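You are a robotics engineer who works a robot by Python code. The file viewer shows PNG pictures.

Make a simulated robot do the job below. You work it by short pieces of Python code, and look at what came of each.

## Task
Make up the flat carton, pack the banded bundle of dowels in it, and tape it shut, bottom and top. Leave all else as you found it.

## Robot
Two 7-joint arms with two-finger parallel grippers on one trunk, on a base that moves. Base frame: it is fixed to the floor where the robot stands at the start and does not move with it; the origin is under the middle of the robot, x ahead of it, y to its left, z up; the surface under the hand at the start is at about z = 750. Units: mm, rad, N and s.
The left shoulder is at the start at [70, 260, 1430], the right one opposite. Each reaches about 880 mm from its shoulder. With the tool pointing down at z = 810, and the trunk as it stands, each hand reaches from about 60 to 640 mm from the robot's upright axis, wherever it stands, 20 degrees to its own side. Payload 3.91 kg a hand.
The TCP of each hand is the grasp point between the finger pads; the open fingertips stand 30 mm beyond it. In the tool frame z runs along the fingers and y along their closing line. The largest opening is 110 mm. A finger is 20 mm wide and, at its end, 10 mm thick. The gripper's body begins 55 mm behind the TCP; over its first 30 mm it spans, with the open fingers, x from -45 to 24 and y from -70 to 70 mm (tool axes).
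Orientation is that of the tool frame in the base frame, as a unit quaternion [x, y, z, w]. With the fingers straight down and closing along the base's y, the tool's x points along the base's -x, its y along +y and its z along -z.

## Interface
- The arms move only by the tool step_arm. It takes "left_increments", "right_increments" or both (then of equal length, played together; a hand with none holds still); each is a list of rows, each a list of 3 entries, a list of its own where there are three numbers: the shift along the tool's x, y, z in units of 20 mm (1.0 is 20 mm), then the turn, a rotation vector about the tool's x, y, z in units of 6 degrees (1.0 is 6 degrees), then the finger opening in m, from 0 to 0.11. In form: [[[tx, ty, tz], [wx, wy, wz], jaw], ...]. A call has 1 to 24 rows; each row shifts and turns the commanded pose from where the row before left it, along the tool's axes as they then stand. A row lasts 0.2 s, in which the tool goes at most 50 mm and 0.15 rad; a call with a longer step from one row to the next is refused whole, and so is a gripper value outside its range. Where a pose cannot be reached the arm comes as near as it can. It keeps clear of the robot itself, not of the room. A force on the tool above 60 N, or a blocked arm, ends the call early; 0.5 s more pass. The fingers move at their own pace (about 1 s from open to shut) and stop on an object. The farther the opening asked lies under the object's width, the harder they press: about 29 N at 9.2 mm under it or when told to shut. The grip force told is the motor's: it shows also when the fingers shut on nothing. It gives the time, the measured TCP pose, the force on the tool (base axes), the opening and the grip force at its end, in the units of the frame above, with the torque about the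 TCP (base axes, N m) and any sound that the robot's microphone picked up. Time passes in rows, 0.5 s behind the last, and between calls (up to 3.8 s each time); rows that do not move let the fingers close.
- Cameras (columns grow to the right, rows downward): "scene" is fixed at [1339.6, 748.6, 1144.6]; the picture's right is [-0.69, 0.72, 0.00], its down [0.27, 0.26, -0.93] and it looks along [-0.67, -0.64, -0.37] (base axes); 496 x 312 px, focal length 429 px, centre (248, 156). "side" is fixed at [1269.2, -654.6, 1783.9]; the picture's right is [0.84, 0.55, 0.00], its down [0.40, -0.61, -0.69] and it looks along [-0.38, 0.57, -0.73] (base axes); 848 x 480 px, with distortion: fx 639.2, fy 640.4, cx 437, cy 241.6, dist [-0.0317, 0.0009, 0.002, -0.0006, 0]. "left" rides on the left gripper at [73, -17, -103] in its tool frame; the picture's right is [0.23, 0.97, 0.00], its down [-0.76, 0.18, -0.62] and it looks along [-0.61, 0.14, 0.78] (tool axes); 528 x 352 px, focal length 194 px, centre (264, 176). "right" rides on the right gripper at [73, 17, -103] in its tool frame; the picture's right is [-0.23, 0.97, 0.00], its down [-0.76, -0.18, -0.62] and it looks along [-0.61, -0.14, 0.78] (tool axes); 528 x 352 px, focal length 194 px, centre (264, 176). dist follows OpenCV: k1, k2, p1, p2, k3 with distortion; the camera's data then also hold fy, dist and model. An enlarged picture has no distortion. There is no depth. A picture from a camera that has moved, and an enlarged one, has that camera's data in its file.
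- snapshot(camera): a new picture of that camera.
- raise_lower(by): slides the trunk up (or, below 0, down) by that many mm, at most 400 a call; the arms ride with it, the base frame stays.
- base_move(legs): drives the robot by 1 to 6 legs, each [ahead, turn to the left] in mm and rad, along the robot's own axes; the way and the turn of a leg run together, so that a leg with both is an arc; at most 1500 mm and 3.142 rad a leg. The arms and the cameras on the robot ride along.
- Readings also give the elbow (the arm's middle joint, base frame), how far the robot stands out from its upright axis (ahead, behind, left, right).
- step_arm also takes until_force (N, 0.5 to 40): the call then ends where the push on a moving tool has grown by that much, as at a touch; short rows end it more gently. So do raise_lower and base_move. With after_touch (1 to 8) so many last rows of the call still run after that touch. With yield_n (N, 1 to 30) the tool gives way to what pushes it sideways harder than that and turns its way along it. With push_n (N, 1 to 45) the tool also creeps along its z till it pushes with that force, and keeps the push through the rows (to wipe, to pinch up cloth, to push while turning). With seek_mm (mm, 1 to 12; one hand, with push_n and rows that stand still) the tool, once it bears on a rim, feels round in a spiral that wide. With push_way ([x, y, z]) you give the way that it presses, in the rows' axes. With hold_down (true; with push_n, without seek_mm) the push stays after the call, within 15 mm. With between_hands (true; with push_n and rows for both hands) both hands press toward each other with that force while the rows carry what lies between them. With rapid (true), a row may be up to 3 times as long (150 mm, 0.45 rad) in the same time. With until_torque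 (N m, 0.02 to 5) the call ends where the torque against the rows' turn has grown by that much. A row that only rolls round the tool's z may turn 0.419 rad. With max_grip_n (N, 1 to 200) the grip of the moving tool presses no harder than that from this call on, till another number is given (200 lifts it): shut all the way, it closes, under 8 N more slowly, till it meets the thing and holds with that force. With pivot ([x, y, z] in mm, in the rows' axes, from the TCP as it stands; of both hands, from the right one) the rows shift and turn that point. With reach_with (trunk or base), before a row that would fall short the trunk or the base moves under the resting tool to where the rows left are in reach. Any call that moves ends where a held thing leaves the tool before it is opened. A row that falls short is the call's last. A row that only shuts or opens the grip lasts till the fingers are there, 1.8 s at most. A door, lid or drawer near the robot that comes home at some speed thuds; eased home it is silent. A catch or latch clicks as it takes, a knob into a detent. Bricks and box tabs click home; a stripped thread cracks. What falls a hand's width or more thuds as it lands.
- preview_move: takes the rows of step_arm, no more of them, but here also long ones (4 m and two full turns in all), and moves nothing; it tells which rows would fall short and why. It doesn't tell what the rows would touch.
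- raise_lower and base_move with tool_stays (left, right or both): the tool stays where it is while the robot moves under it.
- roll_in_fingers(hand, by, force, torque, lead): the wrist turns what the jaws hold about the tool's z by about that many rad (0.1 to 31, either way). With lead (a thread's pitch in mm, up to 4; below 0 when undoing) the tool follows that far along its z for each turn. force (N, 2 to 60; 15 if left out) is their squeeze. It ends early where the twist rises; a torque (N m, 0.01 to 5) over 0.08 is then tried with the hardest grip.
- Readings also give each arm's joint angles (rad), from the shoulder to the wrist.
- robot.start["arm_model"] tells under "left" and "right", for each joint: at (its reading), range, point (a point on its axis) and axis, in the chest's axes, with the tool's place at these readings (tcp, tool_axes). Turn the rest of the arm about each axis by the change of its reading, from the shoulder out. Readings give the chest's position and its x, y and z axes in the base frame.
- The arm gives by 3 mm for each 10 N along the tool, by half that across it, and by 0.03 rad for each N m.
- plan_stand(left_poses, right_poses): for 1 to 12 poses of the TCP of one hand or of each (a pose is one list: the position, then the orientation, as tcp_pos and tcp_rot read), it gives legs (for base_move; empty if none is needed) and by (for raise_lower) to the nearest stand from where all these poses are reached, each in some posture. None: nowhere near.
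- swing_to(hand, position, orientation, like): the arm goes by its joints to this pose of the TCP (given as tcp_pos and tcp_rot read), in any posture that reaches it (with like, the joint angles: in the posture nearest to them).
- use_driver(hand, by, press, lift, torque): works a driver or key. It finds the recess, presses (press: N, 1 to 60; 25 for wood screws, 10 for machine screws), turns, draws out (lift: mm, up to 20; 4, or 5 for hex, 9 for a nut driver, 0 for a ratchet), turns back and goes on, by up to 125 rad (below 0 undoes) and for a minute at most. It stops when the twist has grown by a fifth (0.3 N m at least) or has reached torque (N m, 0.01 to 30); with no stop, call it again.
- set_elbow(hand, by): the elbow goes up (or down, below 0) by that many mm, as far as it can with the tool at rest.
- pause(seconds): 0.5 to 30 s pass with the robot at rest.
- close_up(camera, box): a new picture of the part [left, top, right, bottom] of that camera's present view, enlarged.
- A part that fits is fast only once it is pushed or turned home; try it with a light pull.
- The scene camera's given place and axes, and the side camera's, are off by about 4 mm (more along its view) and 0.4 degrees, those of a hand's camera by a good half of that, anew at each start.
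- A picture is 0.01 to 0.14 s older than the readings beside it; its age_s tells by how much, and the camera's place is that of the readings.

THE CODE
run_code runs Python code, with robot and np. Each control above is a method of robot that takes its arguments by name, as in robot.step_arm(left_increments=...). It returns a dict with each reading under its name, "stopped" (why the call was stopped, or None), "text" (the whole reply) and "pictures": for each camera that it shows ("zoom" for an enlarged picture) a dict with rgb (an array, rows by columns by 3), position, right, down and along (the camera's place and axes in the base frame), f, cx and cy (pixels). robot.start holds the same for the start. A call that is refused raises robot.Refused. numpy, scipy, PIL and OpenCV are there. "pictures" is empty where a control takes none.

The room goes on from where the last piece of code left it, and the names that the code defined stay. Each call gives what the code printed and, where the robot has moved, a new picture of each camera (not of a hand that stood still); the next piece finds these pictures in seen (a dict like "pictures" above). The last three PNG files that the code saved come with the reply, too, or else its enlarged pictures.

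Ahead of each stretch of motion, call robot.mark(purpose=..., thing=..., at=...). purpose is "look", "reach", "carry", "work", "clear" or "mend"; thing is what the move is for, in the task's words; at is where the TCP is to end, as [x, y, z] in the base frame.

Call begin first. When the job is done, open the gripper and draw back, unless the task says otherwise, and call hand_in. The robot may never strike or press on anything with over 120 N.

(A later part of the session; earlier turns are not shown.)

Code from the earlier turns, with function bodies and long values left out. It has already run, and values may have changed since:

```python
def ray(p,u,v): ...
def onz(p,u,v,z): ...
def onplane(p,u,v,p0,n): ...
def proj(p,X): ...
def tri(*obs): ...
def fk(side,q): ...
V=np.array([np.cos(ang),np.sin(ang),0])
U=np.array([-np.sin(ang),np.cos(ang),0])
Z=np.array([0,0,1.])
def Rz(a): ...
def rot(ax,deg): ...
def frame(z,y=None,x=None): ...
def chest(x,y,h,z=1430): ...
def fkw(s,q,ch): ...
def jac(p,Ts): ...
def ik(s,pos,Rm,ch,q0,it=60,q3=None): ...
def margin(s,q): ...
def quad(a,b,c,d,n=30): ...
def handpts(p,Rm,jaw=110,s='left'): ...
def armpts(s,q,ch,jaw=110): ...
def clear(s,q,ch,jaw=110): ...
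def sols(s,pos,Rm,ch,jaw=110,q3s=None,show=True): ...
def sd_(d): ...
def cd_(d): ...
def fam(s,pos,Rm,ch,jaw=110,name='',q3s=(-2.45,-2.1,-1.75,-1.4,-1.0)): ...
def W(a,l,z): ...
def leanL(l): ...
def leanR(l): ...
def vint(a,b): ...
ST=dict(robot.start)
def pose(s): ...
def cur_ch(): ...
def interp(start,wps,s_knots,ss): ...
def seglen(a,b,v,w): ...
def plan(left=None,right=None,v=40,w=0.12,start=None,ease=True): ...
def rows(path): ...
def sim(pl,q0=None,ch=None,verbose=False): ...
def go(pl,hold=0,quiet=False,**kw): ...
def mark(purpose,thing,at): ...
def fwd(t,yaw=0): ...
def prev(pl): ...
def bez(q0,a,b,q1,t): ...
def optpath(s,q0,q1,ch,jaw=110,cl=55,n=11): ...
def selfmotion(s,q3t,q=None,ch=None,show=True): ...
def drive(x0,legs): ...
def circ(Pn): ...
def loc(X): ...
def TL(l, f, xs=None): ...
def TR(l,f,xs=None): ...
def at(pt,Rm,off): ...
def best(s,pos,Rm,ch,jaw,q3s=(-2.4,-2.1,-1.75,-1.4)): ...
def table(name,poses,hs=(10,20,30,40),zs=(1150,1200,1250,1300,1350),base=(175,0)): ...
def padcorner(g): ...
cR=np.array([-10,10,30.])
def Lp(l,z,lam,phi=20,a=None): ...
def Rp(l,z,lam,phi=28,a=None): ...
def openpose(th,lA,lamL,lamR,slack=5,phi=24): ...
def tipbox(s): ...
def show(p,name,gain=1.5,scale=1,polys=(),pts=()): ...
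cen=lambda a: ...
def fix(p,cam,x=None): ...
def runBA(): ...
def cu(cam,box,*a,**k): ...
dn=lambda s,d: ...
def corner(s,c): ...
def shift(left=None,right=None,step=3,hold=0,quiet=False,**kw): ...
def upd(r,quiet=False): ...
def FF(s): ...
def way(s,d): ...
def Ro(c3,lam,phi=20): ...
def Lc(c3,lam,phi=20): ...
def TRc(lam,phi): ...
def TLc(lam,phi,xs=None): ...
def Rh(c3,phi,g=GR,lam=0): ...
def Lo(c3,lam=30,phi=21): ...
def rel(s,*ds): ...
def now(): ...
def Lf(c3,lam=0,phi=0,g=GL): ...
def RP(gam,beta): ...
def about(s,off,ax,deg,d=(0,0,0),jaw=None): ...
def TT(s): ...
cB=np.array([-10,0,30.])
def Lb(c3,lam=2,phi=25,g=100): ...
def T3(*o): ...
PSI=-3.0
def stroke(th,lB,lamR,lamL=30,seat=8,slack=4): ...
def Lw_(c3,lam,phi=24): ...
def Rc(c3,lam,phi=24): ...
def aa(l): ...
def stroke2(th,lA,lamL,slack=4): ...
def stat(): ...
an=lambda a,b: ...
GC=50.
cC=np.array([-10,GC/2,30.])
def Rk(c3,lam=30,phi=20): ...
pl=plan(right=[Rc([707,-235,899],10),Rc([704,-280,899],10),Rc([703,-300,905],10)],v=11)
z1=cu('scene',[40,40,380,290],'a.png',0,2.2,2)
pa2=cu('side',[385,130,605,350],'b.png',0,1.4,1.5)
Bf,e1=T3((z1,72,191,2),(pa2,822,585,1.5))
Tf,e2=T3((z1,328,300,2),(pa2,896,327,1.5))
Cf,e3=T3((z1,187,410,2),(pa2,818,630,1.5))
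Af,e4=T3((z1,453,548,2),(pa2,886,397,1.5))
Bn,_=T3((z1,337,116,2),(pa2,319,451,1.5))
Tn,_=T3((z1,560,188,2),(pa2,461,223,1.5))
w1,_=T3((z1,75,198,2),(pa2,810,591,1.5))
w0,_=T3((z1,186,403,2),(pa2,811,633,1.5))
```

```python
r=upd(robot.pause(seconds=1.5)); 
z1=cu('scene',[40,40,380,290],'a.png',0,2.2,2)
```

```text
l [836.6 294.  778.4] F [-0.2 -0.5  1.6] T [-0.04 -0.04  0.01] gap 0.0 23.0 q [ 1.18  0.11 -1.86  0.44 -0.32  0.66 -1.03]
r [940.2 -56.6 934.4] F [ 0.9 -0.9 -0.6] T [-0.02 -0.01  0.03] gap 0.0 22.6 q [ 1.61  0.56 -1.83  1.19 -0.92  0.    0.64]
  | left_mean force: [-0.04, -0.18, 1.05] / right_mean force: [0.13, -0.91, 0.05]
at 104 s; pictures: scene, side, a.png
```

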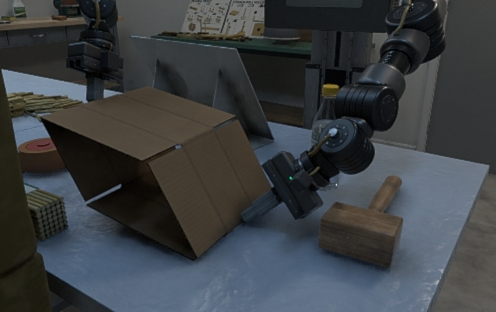

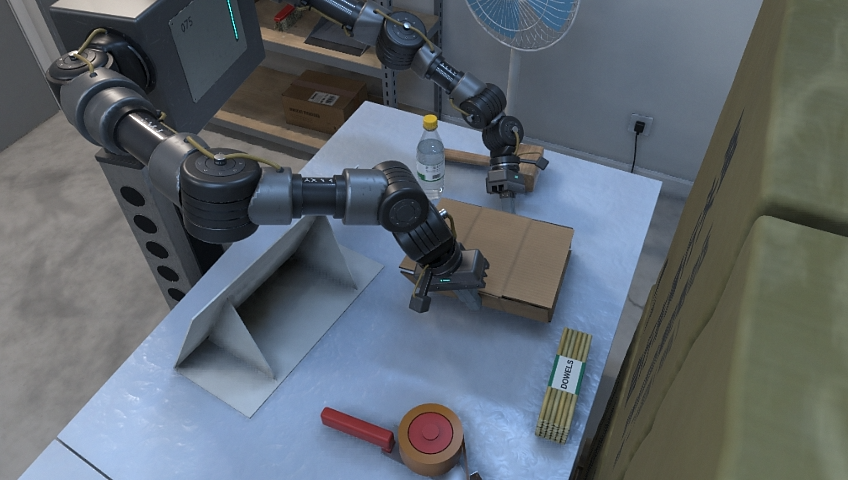

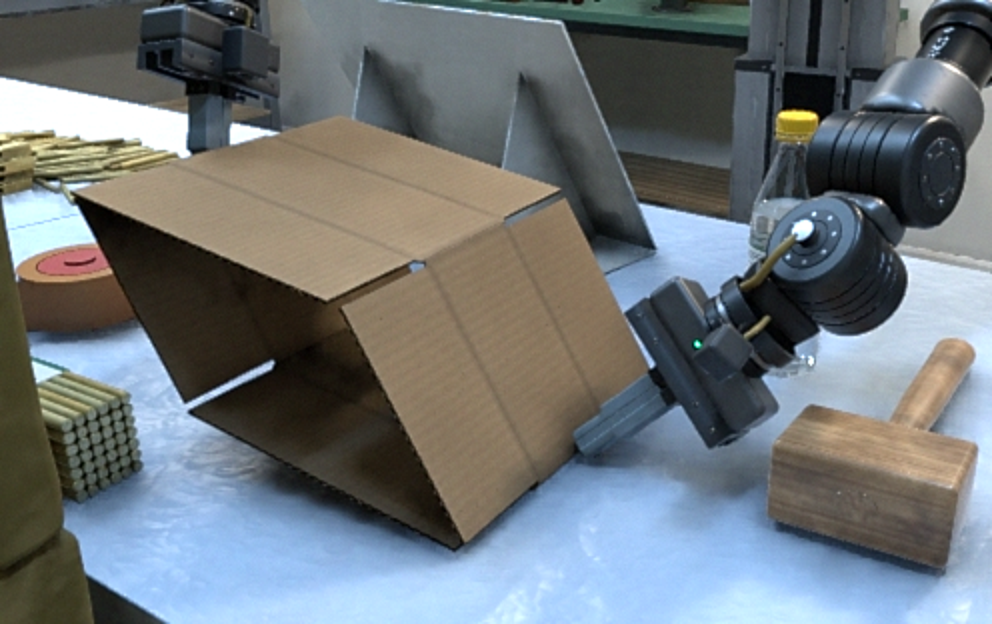

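```python
PSI=-5.5; U1=rot(Z,PSI)@U; V1=rot(Z,PSI)@V
mark('mend','flat carton',Rc([697,-354,827],10)[0])
go(plan(right=[Rc([700,-326,865],10),Rc([697,-354,827],10)],v=18),hold=3); stat()
def Ln(c3,phi=48,yaw=-15,g=0.): Rm=rot(Z,yaw)@TL(0,phi); return (at(W(*c3),Rm,cB),Rm,g)
pl=plan(left=[Lw_([715,50,790],38),Lw_([650,20,845],18,22),Ln([585,-45,815],33,-8),Ln([578,-78,790],46),Ln([603,-85,762])],v=35); sim(pl,verbose=True); prev(pl)
z1=cu('scene',[40,100,310,280],'a.png',0,2.2,2)
pa2=cu('side',[385,180,605,380],'b.png',0,1.4,1.5)
```

```text
l [836.6 294.3 778.5] F [0.3 1.  1.4] T [0.03 0.02 0.01] gap 0.0 22.6 q [ 1.18  0.11 -1.87  0.44 -0.32  0.66 -1.03]
r [ 952.  -106.5  855.4] F [-1.1 -0.6  0.1] T [ 0.01 -0.01 -0.06] gap 0.0 22.5 q [ 1.48  0.6  -1.89  1.09 -0.76  0.02  0.56]
  | left_mean force: [-0.31, 0.39, 1.07] / right_mean force: [0.2, -0.24, 0.19]
   err r [-0.9  1.5 -1.1] 0.1 deg
   L [723.9  34.7 748.6] [0.6 0.8 1.4]  R [ 696.7 -352.2  825.9] [-1.2 -0.2  0.1]
    [832. 300. 798.] [ 1.24  0.2  -1.83  0.65 -0.4   0.52 -1.05] 0 {'board': 314, 'bottle': 73, 'mallet': 13, 'gun': 489, 'dowels': 316, 'table': 20}
    [822. 301. 826.] [ 1.32  0.28 -1.81  0.89 -0.5   0.33 -1.01] 0 {'board': 296, 'bottle': 82, 'mallet': 37, 'gun': 494, 'dowels': 325, 'table': 48}
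    [807. 286. 852.] [ 1.39  0.32 -1.8   1.1  -0.61  0.12 -0.91] 0 {'board': 261, 'bottle': 59, 'mallet': 73, 'gun': 487, 'dowels': 328, 'table': 72}
    [790. 262. 872.] [ 1.45  0.3  -1.79  1.26 -0.73 -0.06 -0.77] 0 {'board': 221, 'bottle': 45, 'mallet': 112, 'gun': 473, 'dowels': 331, 'table': 91}
    [773. 237. 878.] [ 1.49  0.24 -1.8   1.35 -0.85 -0.2  -0.63] 0 {'board': 183, 'bottle': 45, 'mallet': 144, 'gun': 459, 'dowels': 334, 'table': 97}
    [755. 208. 870.] [ 1.49  0.18 -1.83  1.45 -0.92 -0.39 -0.49] 0 {'board': 137, 'bottle': 44, 'mallet': 171, 'gun': 437, 'dowels': 336, 'table': 90}
    [739. 178. 857.] [ 1.47  0.07 -1.86  1.47 -1.02 -0.55 -0.34] 0 {'board': 83, 'bottle': 49, 'mallet': 201, 'gun': 411, 'dowels': 338, 'table': 77}
    [732. 154. 844.] [ 1.44 -0.04 -1.9   1.45 -1.1  -0.66 -0.24] 0 {'board': 42, 'bottle': 65, 'mallet': 224, 'gun': 389, 'dowels': 338, 'table': 65}
    [729. 137. 833.] [ 1.42 -0.06 -1.96  1.48 -1.01 -0.8  -0.27] 0 {'board': 29, 'bottle': 74, 'mallet': 232, 'gun': 380, 'dowels': 334, 'table': 55}
    [730. 125. 819.] [ 1.39 -0.07 -2.04  1.5  -0.86 -0.91 -0.35] 0 {'board': 22, 'bottle': 82, 'mallet': 233, 'gun': 374, 'dowels': 329, 'table': 43}
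    [743. 124. 801.] [ 1.37 -0.09 -2.1   1.42 -0.72 -0.91 -0.42] 0 {'board': 24, 'bottle': 77, 'mallet': 232, 'gun': 363, 'dowels': 316, 'table': 25}
    [755. 126. 790.] [ 1.36 -0.11 -2.15  1.35 -0.64 -0.88 -0.47] 0 {'board': 31, 'bottle': 69, 'mallet': 226, 'gun': 356, 'dowels': 304, 'table': 14}
sim left 12 rows err 0 margin 0.29 {'board': 22, 'bottle': 44, 'mallet': 13, 'gun': 356, 'dowels': 304, 'table': 14} end [ 1.36 -0.11 -2.15  1.35 -0.64 -0.88 -0.47]
   arm-arm 242
preview: every row is in reach
at 106 s; pictures: scene, right, side, a.png, b.png
```

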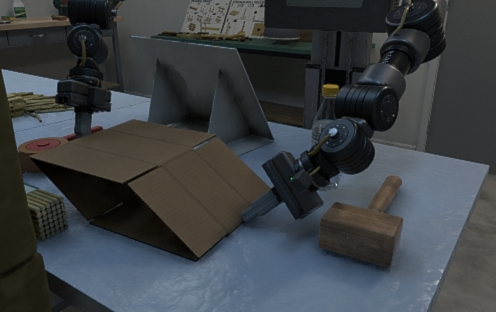

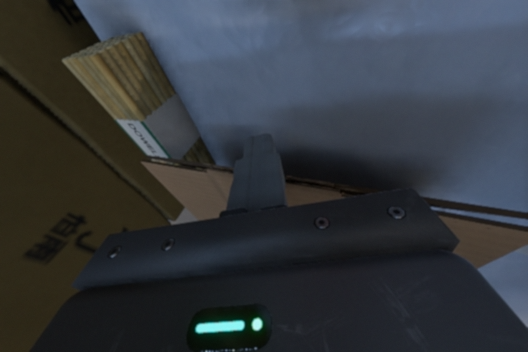

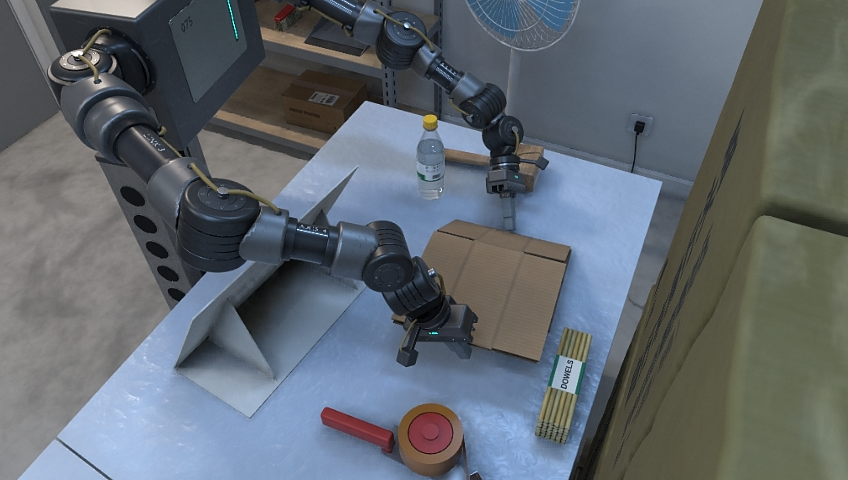

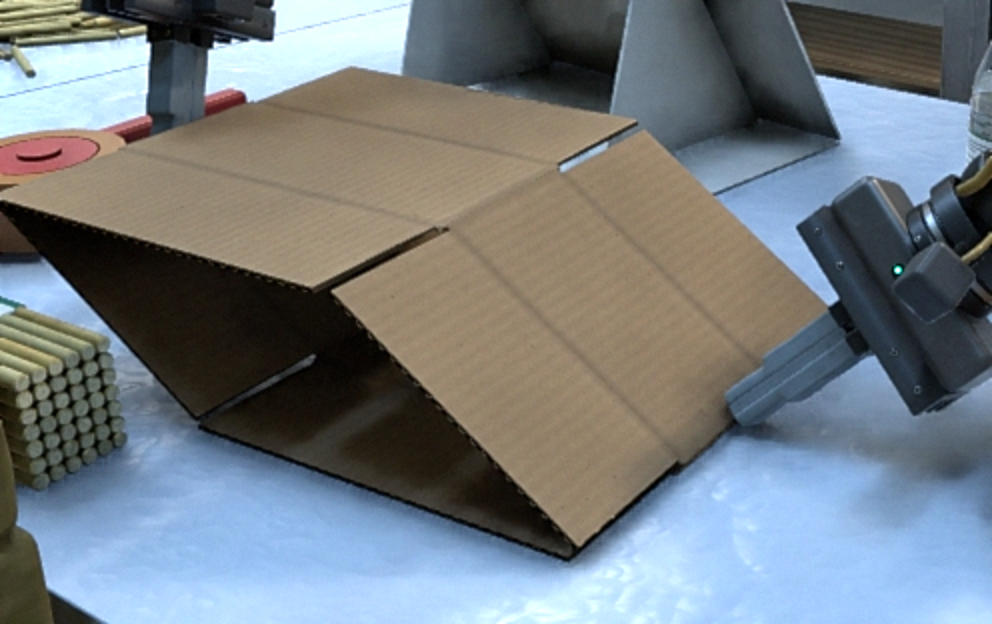

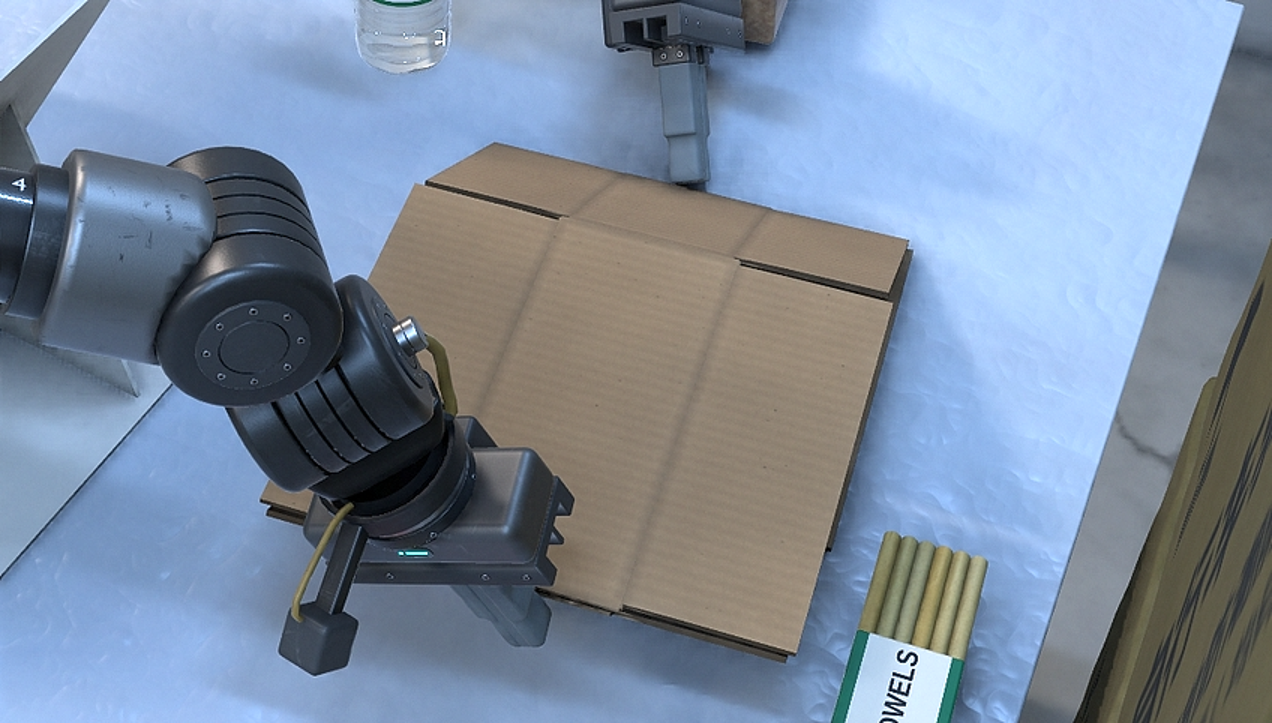

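```python
pl=plan(left=[Lw_([718,36,790],38),Lw_([650,15,842],18,22),Ln([574,-36,826],32,-10),Ln([568,-60,790],45,-18),Ln([601,-68,759],48,-18)],v=35); sim(pl)
mark('reach','flat carton',Ln([602,-68,753],48,-18)[0]); go(pl); now()
def stat(): print('   L',corner('left',cB),FF('left'),' R',corner('right',cR),FF('right'))
stat()
m1=cu('left',[120,20,420,220],'a.png',0,2.2,2)
pa2=cu('side',[385,180,605,380],'b.png',0,1.4,1.5)
```

```text
sim left 12 rows err 0 margin 0.36 {'board': 44, 'bottle': 41, 'mallet': 21, 'gun': 376, 'dowels': 309, 'table': 11} end [ 1.37 -0.04 -2.17  1.42 -0.54 -0.88 -0.57]
   arm-arm 263
l [746.9 141.  787.9] F [0.4 1.3 0.1] T [ 0.02 -0.03  0.  ] gap 0.0 22.8 q [ 1.37 -0.04 -2.18  1.44 -0.54 -0.89 -0.56]
r [ 952.  -106.6  855.5] F [ 0.3 -0.1  0.4] T [-0.02 -0.01  0.02] gap 0.0 23.4 q [ 1.48  0.6  -1.89  1.09 -0.76  0.02  0.56]
   err l [-0.3 -1.1  1.4] 0.2 deg
{'left': {'board': 49, 'bottle': 53, 'mallet': 212, 'gun': 376, 'dowels': 317, 'table': 12}, 'right': {'board': 104, 'bottle': 437, 'mallet': 518, 'gun': 89, 'dowels': 147, 'table': 75}}
   L [600.4 -69.1 760.4] [0.8 1.1 0.1]  R [ 696.7 -352.4  826. ] [ 0.2 -0.2  0.4]
at 109 s; pictures: scene, left, side, a.png, b.png
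```

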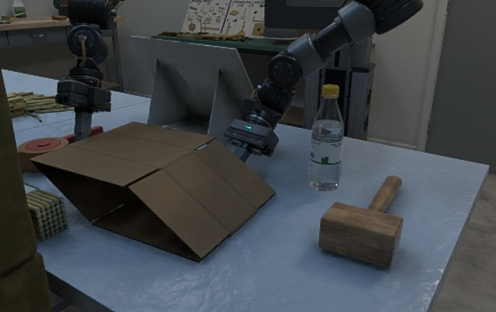

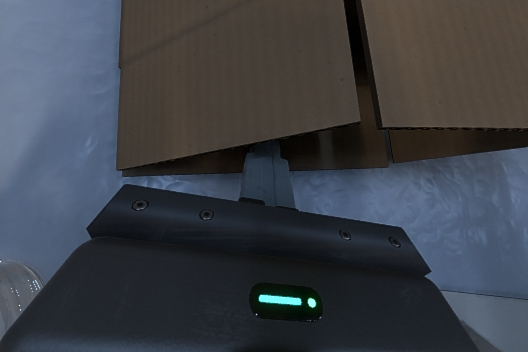

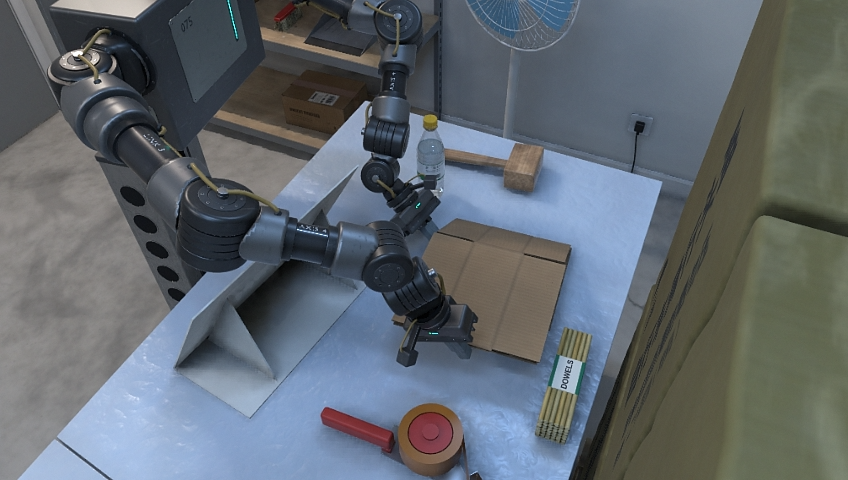

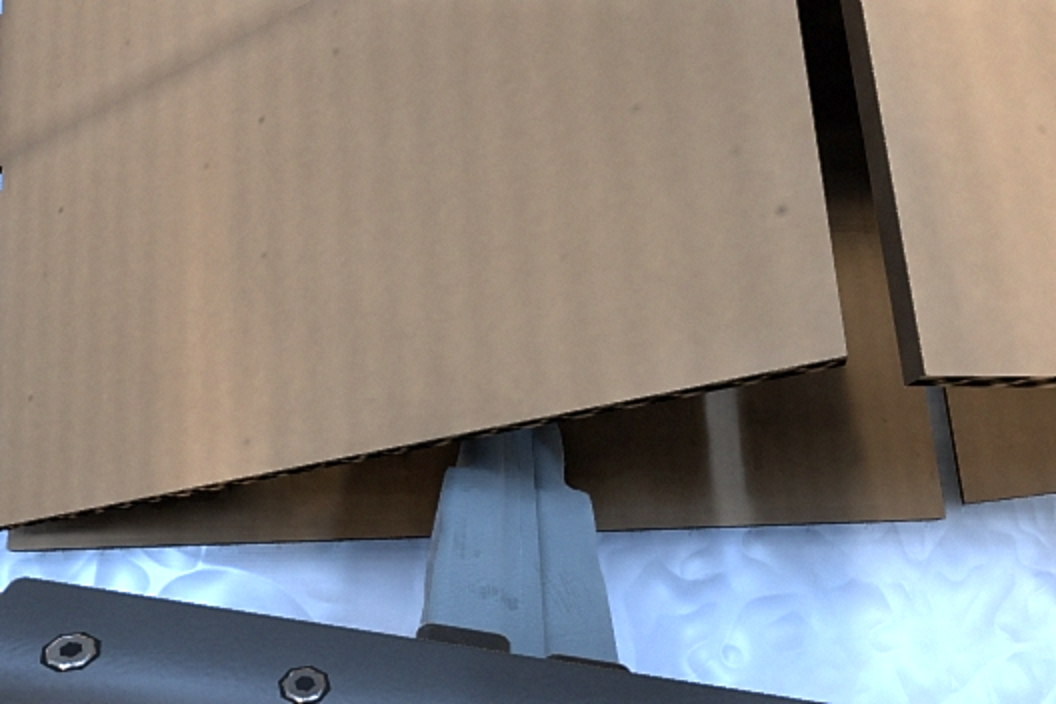

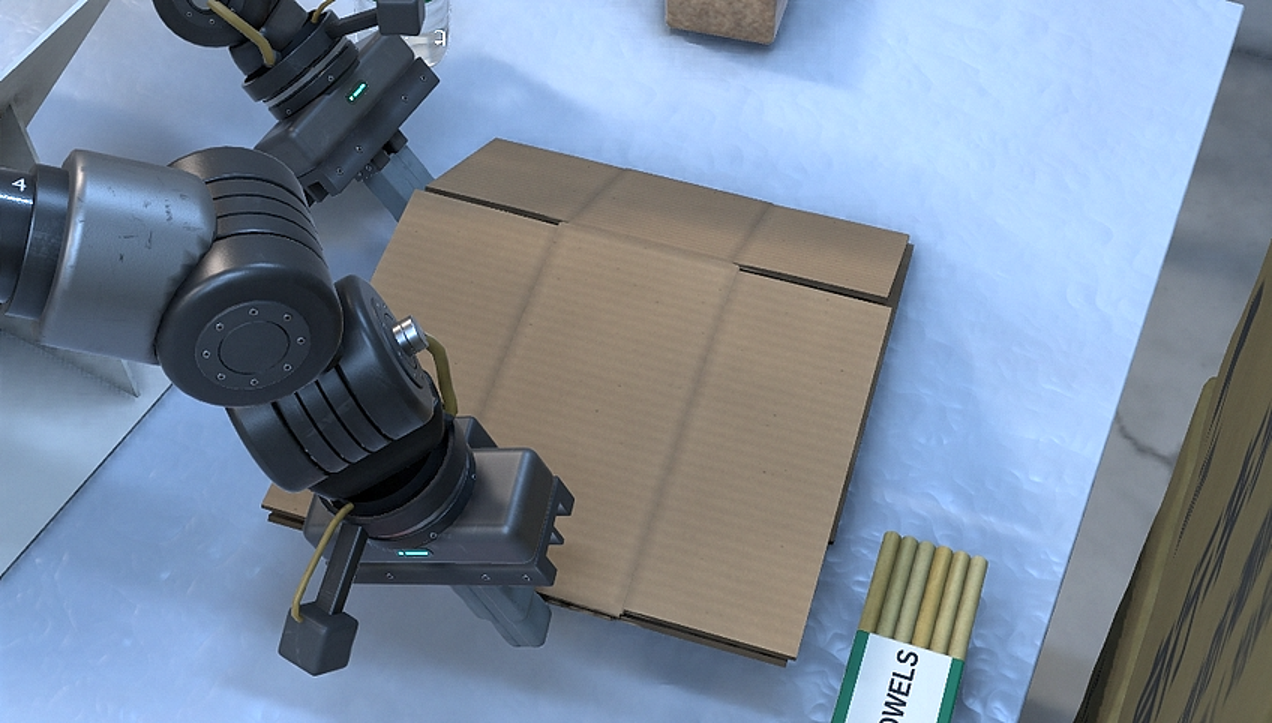

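```python
Cn=loc(onz(m1,944/2,517/2,753.5)); An=loc(onz(m1,9/2,549/2,753)); print(Cn,An)
mark('work','flat carton',Ln([602,-68,753],48,-18)[0])
shift(left=-Z*19+V*2,step=5); stat()
C0=W(*Cn)+V1*128-U1*2; C0[2]=753
def Rth(th,rho=143):
    if th<80: c_=C0-U1*(168*cd_(th)+3*sd_(th)-4)+Z*(168*sd_(th)-26)
    else: c_=C0-U1*(rho*cd_(th)+3*sd_(th))+Z*(rho*sd_(th)-3*cd_(th))
    return Rc(loc(c_),10)
print(loc(Rth(35)[0]),loc(pose('right')[0]))
pl=plan(right=[Rth(t) for t in (50,65,79,92,105,115,125)],v=20); sim(pl)
mark('work','flat carton',Rth(125)[0]); go(pl,hold=8); stat()
z1=cu('scene',[60,70,380,290],'a.png',0,2.2,2)
pa2=cu('side',[385,110,605,330],'b.png',0,1.4,1.5)
```

```text
[ 577.4 -193.3  753.5] [600.1  37.6 753. ]
l [748.2 143.1 779.1] F [-0.2  0.7 27.4] T [ 0.03 -0.44  0.08] gap 0.0 22.7 q [ 1.35 -0.05 -2.22  1.4  -0.46 -0.9  -0.59]
r [ 950.5 -107.3  857.6] F [-0.5 -0.7  0.8] T [-0.01 -0.02 -0.01] gap 0.0 22.8 q [ 1.48  0.6  -1.89  1.09 -0.76  0.02  0.56]
   err l [-0.6  1.4 10.2] 1.7 deg
   L [603.1 -67.8 752.1] [ 0.1  0.7 27.4]  R [ 695.1 -352.5  828.1] [-0.7 -0.5  0.8]
[ 688.  -357.1  852.9] [ 691.4 -367.3  857.6]
sim right 14 rows err 0 margin 0.51 {'board': 108, 'bottle': 243, 'mallet': 314, 'gun': 100, 'dowels': 150, 'table': 83} end [ 1.54  0.2  -1.82  1.04 -0.93 -0.12  0.87]
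   arm-arm 99
l [748.1 143.1 779.1] F [ 0.7 -1.3 26. ] T [ 0.   -0.42 -0.02] gap 0.0 22.5 q [ 1.35 -0.05 -2.22  1.4  -0.46 -0.9  -0.59]
r [891.6 107.5 899.6] F [ 0.  -0.2  1.3] T [-0.03  0.   -0.01] gap 0.0 22.4 q [ 1.52  0.21 -1.8   1.04 -0.94 -0.14  0.85]
  | left_mean force: [0.38, 0.14, 26.49] / right_mean force: [0.48, -0.27, 0.7]
   err r [ 2.  -1.6 -1.8] 0.1 deg
   L [603.  -67.7 752.1] [ 0.2 -1.5 26. ]  R [ 713.6 -130.5  870.1] [-0.1 -0.2  1.3]
at 116 s; pictures: scene, right, left, side, a.png, b.png
```

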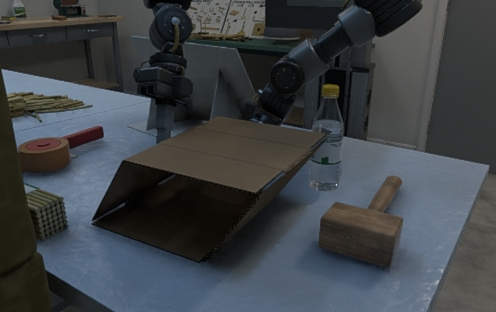

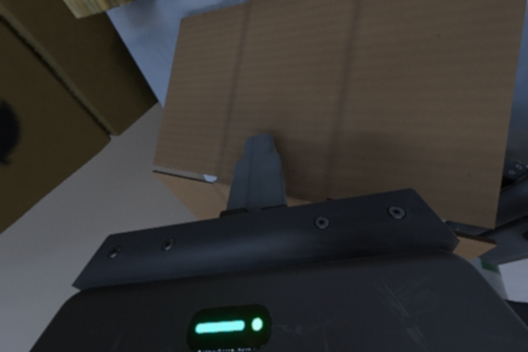

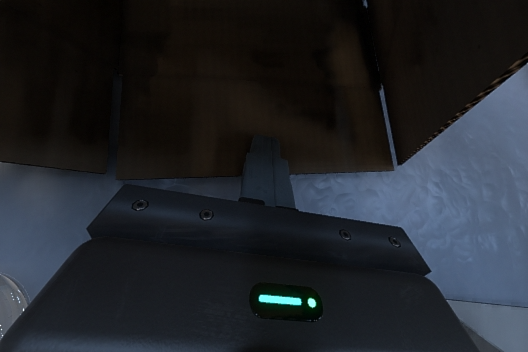

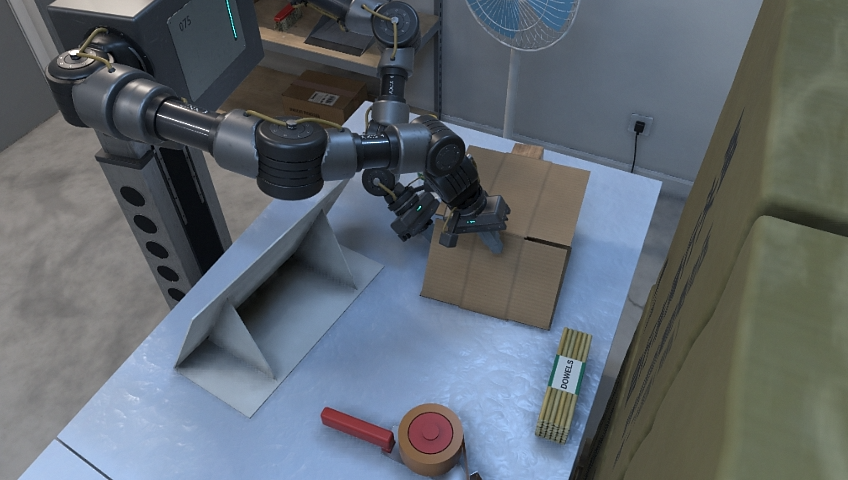

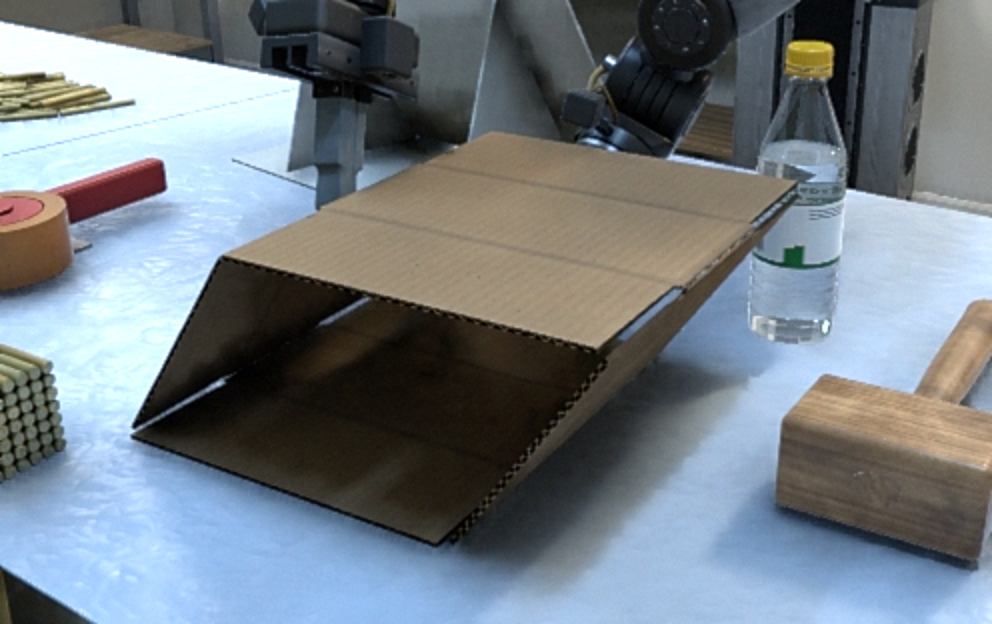

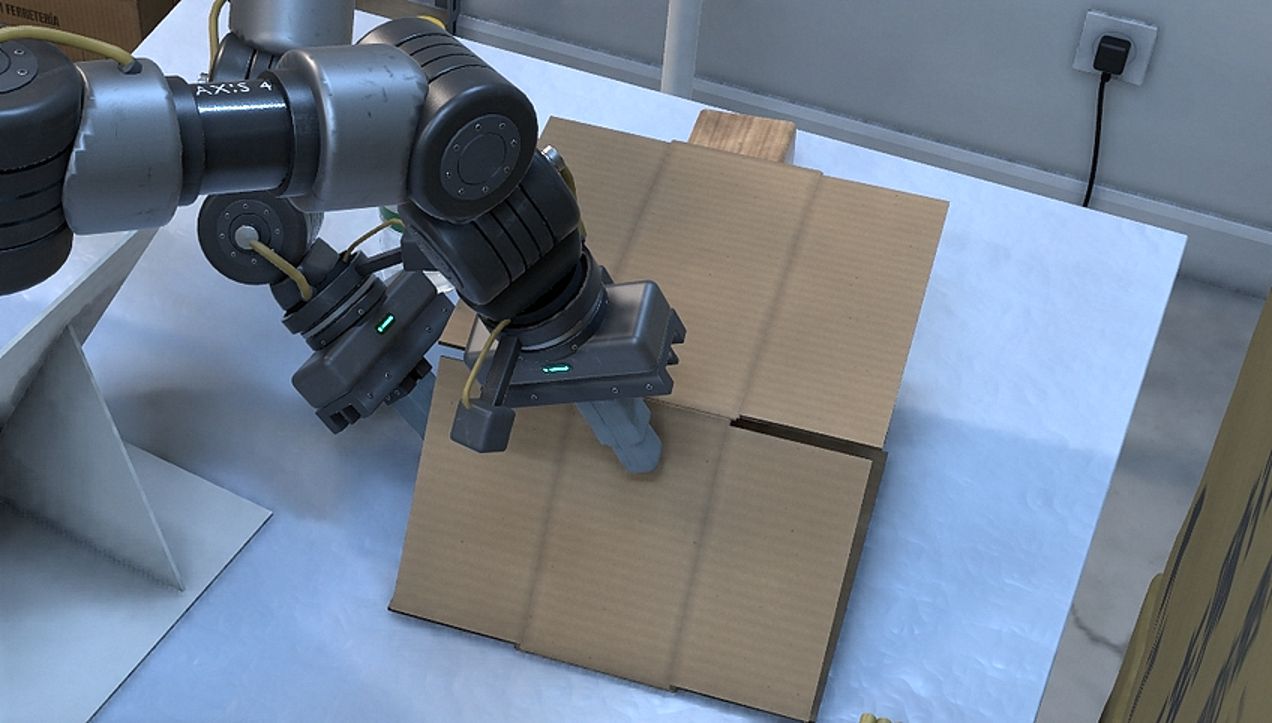

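```python
def Rth2(th,rho=143): return Rc(loc(C0-U1*(rho*cd_(th)+3*sd_(th))+Z*(rho*sd_(th)-3*cd_(th))),10)
mark('clear','flat carton',Rth2(76)[0]); go(plan(right=[Rth2(t) for t in (110,95,76)],v=18),hold=2); stat()
z1=cu('scene',[60,70,380,290],'a.png',0,2.2,2)
pa2=cu('side',[385,130,605,350],'b.png',0,1.4,1.5)
```

```text
l [748.  143.1 779.1] F [ 0.6 -0.4 26.2] T [ 0.02 -0.4   0.01] gap 0.0 22.5 q [ 1.36 -0.05 -2.22  1.4  -0.47 -0.9  -0.59]
r [920.   -3.2 919.6] F [-0.4  0.   0.2] T [ 0.02 -0.01  0.  ] gap 0.0 23.3 q [ 1.57  0.47 -1.81  1.2  -0.93 -0.08  0.76]
  | left_mean force: [0.31, 0.19, 26.27] / right_mean force: [0.25, -0.53, 0.09]
   err r [ 0.8  1.  -0.9] 0.1 deg
   L [602.9 -67.7 752.1] [ 0.4 -0.6 26.2]  R [ 702.1 -244.2  890.2] [-0.4  0.1  0.2]
at 118 s; pictures: scene, right, side, a.png, b.png
```

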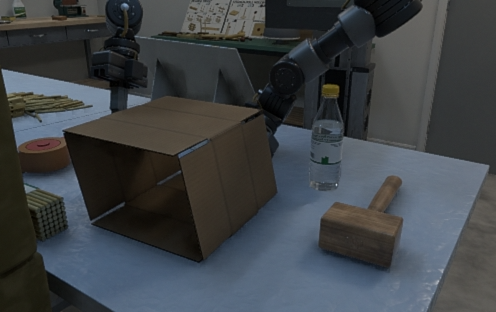

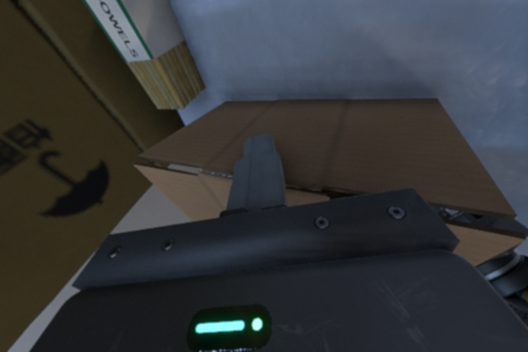

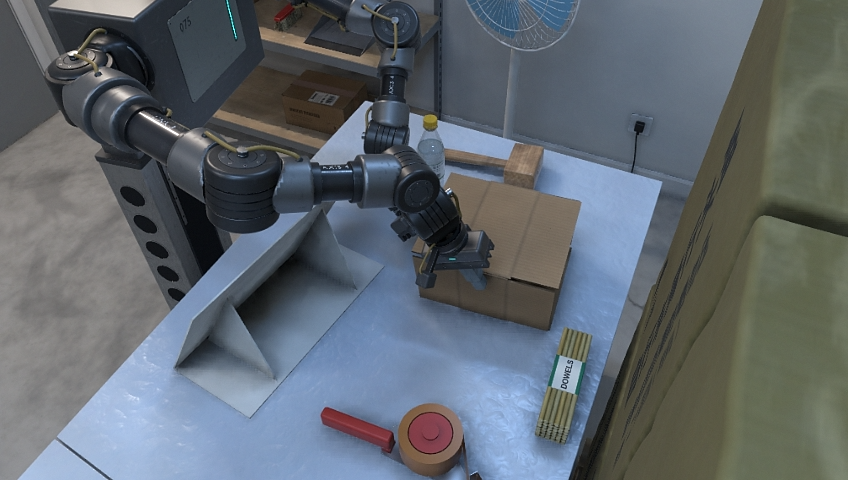

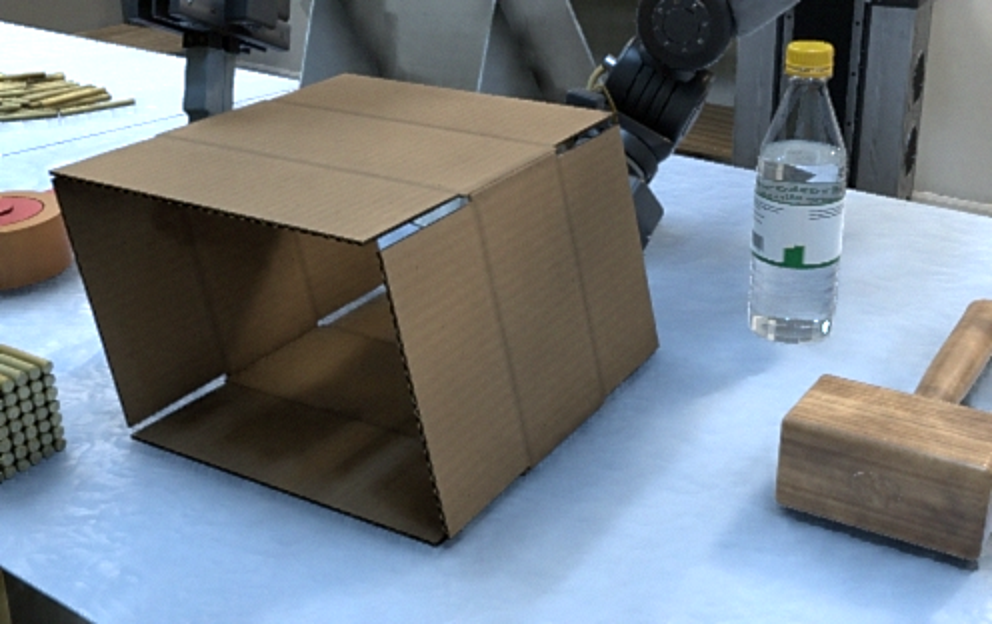

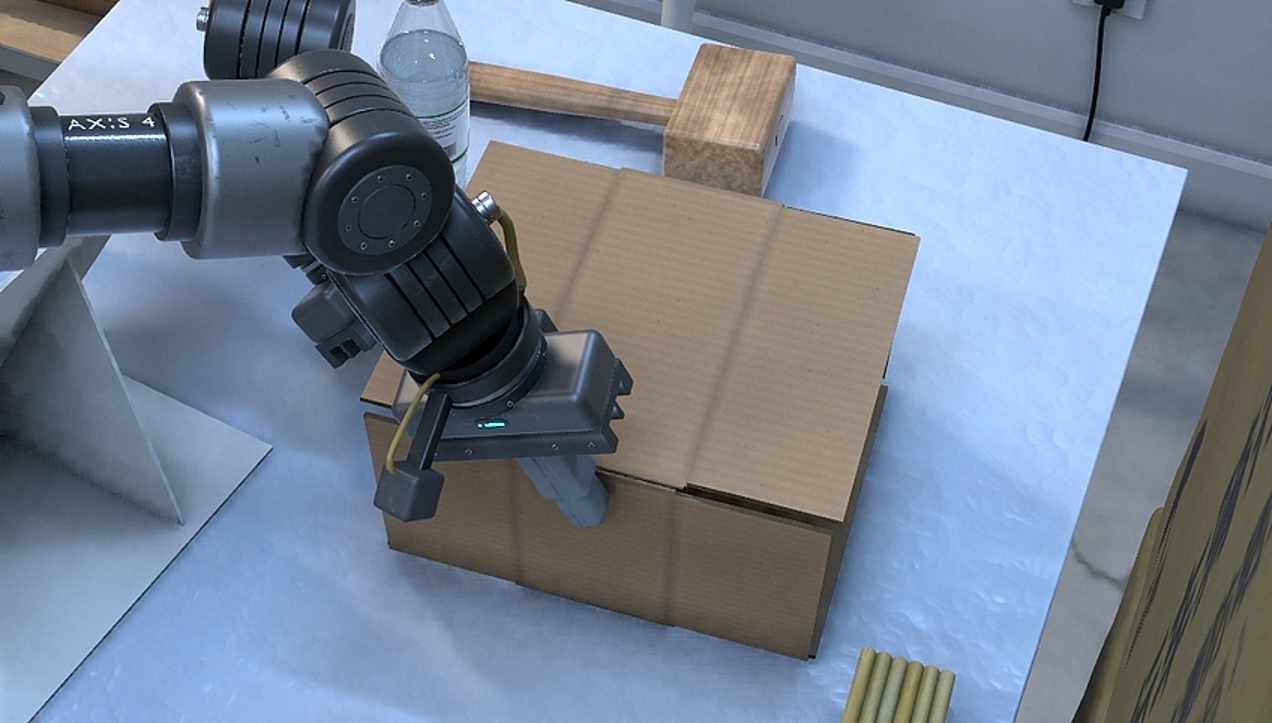

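```python
def mf(s): f=np.array(ST[s+'_mean force']); return np.array([f@V1,f@U1,f[2]]).round(2)
upd(robot.pause(seconds=2),True); print(mf('right'))
pl=plan(right=[Rth2(t) for t in (95,115,135,146,155)],v=28); sim(pl)
mark('work','flat carton',Rth2(155)[0]); go(pl); upd(robot.pause(seconds=3),True); print(mf('right'))
z1=cu('scene',[60,90,420,300],'a.png',0,2.2,2)
```

```text
| left_mean force: [0.22, -0.19, 26.36] / right_mean force: [0.13, -0.39, 0.09]
[ 0.03 -0.41  0.09]
sim right 8 rows err 0 margin 0.45 {'board': 81, 'bottle': 195, 'mallet': 253, 'gun': 217, 'dowels': 176, 'table': 65} end [ 1.43  0.05 -1.85  0.83 -0.86 -0.12  0.83]
   arm-arm 57
l [748.2 142.7 779.4] F [0.3 0.2 8.2] T [ 0.02 -0.18  0.03] gap 0.0 22.9 q [ 1.36 -0.05 -2.22  1.41 -0.46 -0.9  -0.59]
r [887.2 146.9 883.9] F [-1.7 -4.   9.8] T [0.01 0.09 0.04] gap 0.0 0.0 q [ 1.49  0.11 -1.8   0.94 -0.9  -0.18  0.86]
  | stopped in row 8 (right hand): the force on the tool passed its limit at 64 N (the readings are from after the stop); the commanded pose is now the measured one
STOPPED stopped in row 8 (right hand): the force on the tool passed its limit at 64 N (the readings are from after the stop); the commanded pose is now the measured one
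  | left_mean force: [-0.1, -0.12, 9.66] / right_mean force: [-3.72, -3.29, 12.36]
[-4.43 -2.25 12.36]
at 125 s; hardest force stop 64 N; pictures: scene, right, side, a.png
```

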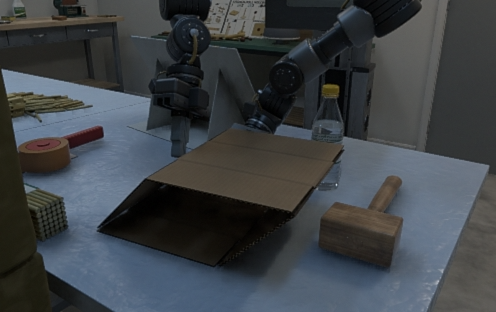

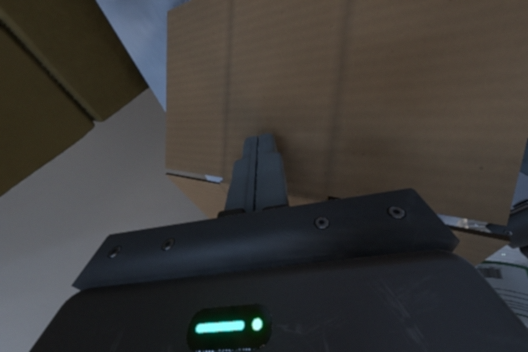

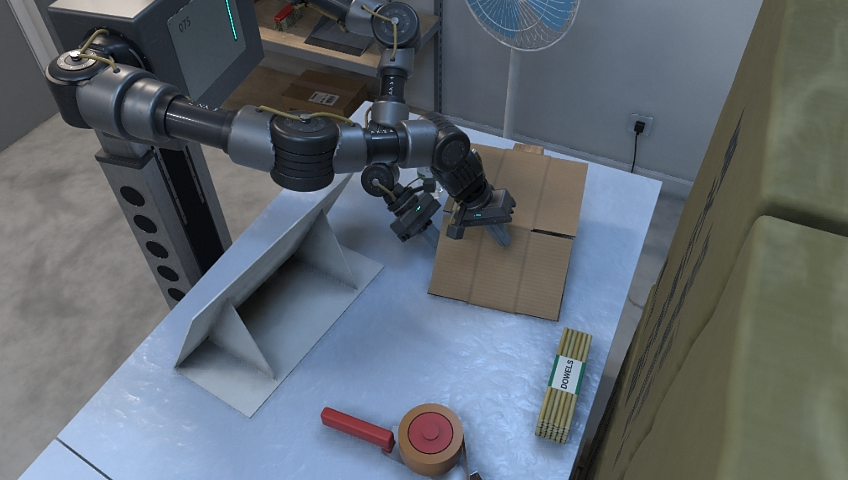

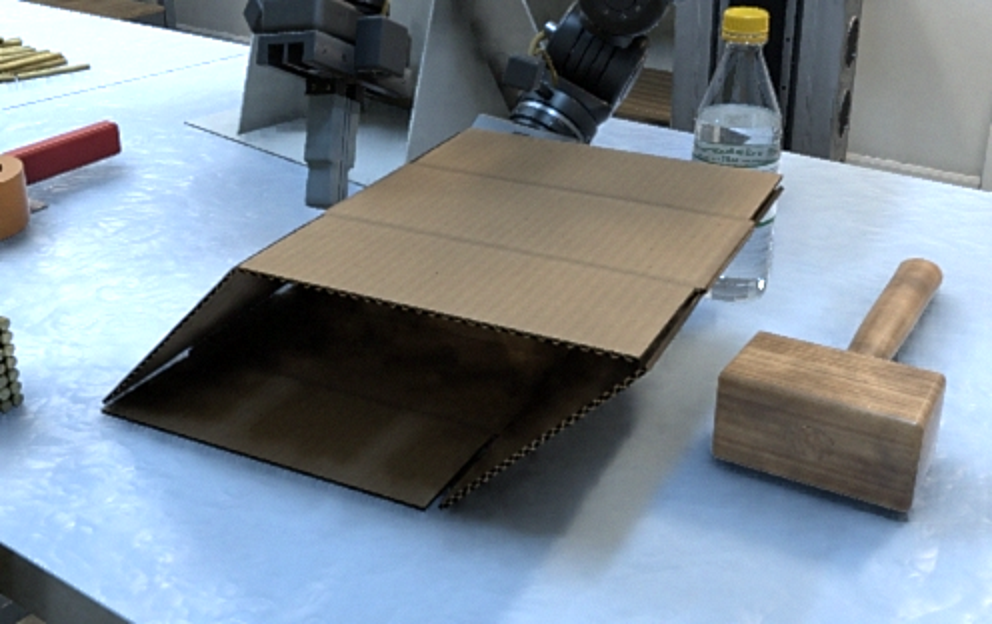

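```python
sdn=fix(seen['side'],'side'); scn=fix(seen['scene'],'scene')
Cn=onz(sdn,428,293,752); Cf=onz(z1,102/2,409/2,753); print(loc(Cn),loc(Cf),loc(onz(z1,426/2,508/2,753)))
d=loc(Cf)-loc(Cn); PSI=float(np.degrees(np.arctan2(d[1],d[0]))); print(PSI); U1=rot(Z,PSI)@U; V1=rot(Z,PSI)@V
C0=(Cn+Cf)/2-U1*2; C0[2]=753; c_=W(*corner('right',cR))-C0; print(c_@V1,c_@U1,c_[2],np.degrees(np.arctan2(c_[2],-c_@U1)))
C0=C0+V1*(c_@V1)
mark('clear','flat carton',Rth2(88)[0]); go(plan(right=[Rth2(t) for t in (120,105,89)],v=20)); upd(robot.pause(seconds=1.5),True); print(mf('right')); stat()
z1=cu('scene',[60,70,380,290],'a.png',0,2.2,2)
pa2=cu('side',[385,130,605,350],'b.png',0,1.4,1.5)
```

```text
[ 591.9 -184.   752. ] [ 862.2 -195.4  753. ] [872.3  39.9 753. ]
-2.4150389210023757
-6.344722684345504 99.1306468744255 101.20000000000005 134.40817350978872
l [749.9 140.9 779.5] F [ 0.1  0.  12.9] T [ 0.02 -0.22  0.01] gap 0.0 22.9 q [ 1.36 -0.05 -2.22  1.41 -0.46 -0.91 -0.59]
r [922.8  47.8 919.9] F [ 0.7  0.1 -1.1] T [ 0.   -0.01 -0.03] gap 0.0 0.0 q [ 1.57  0.33 -1.81  1.06 -0.93 -0.03  0.71]
   err r [ 1.1  0.1 -5.5] 0.2 deg
  | left_mean force: [0.26, 0.09, 12.43] / right_mean force: [-0.22, -0.26, 0.0]
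[-0.29 -0.18  0.  ]
   L [604.  -70.5 752.6] [-0.1 -0.7 12.2]  R [ 721.3 -197.2  890. ] [-0.5 -0.6  0.2]
at 129 s; pictures: scene, right, side, a.png, b.png
```

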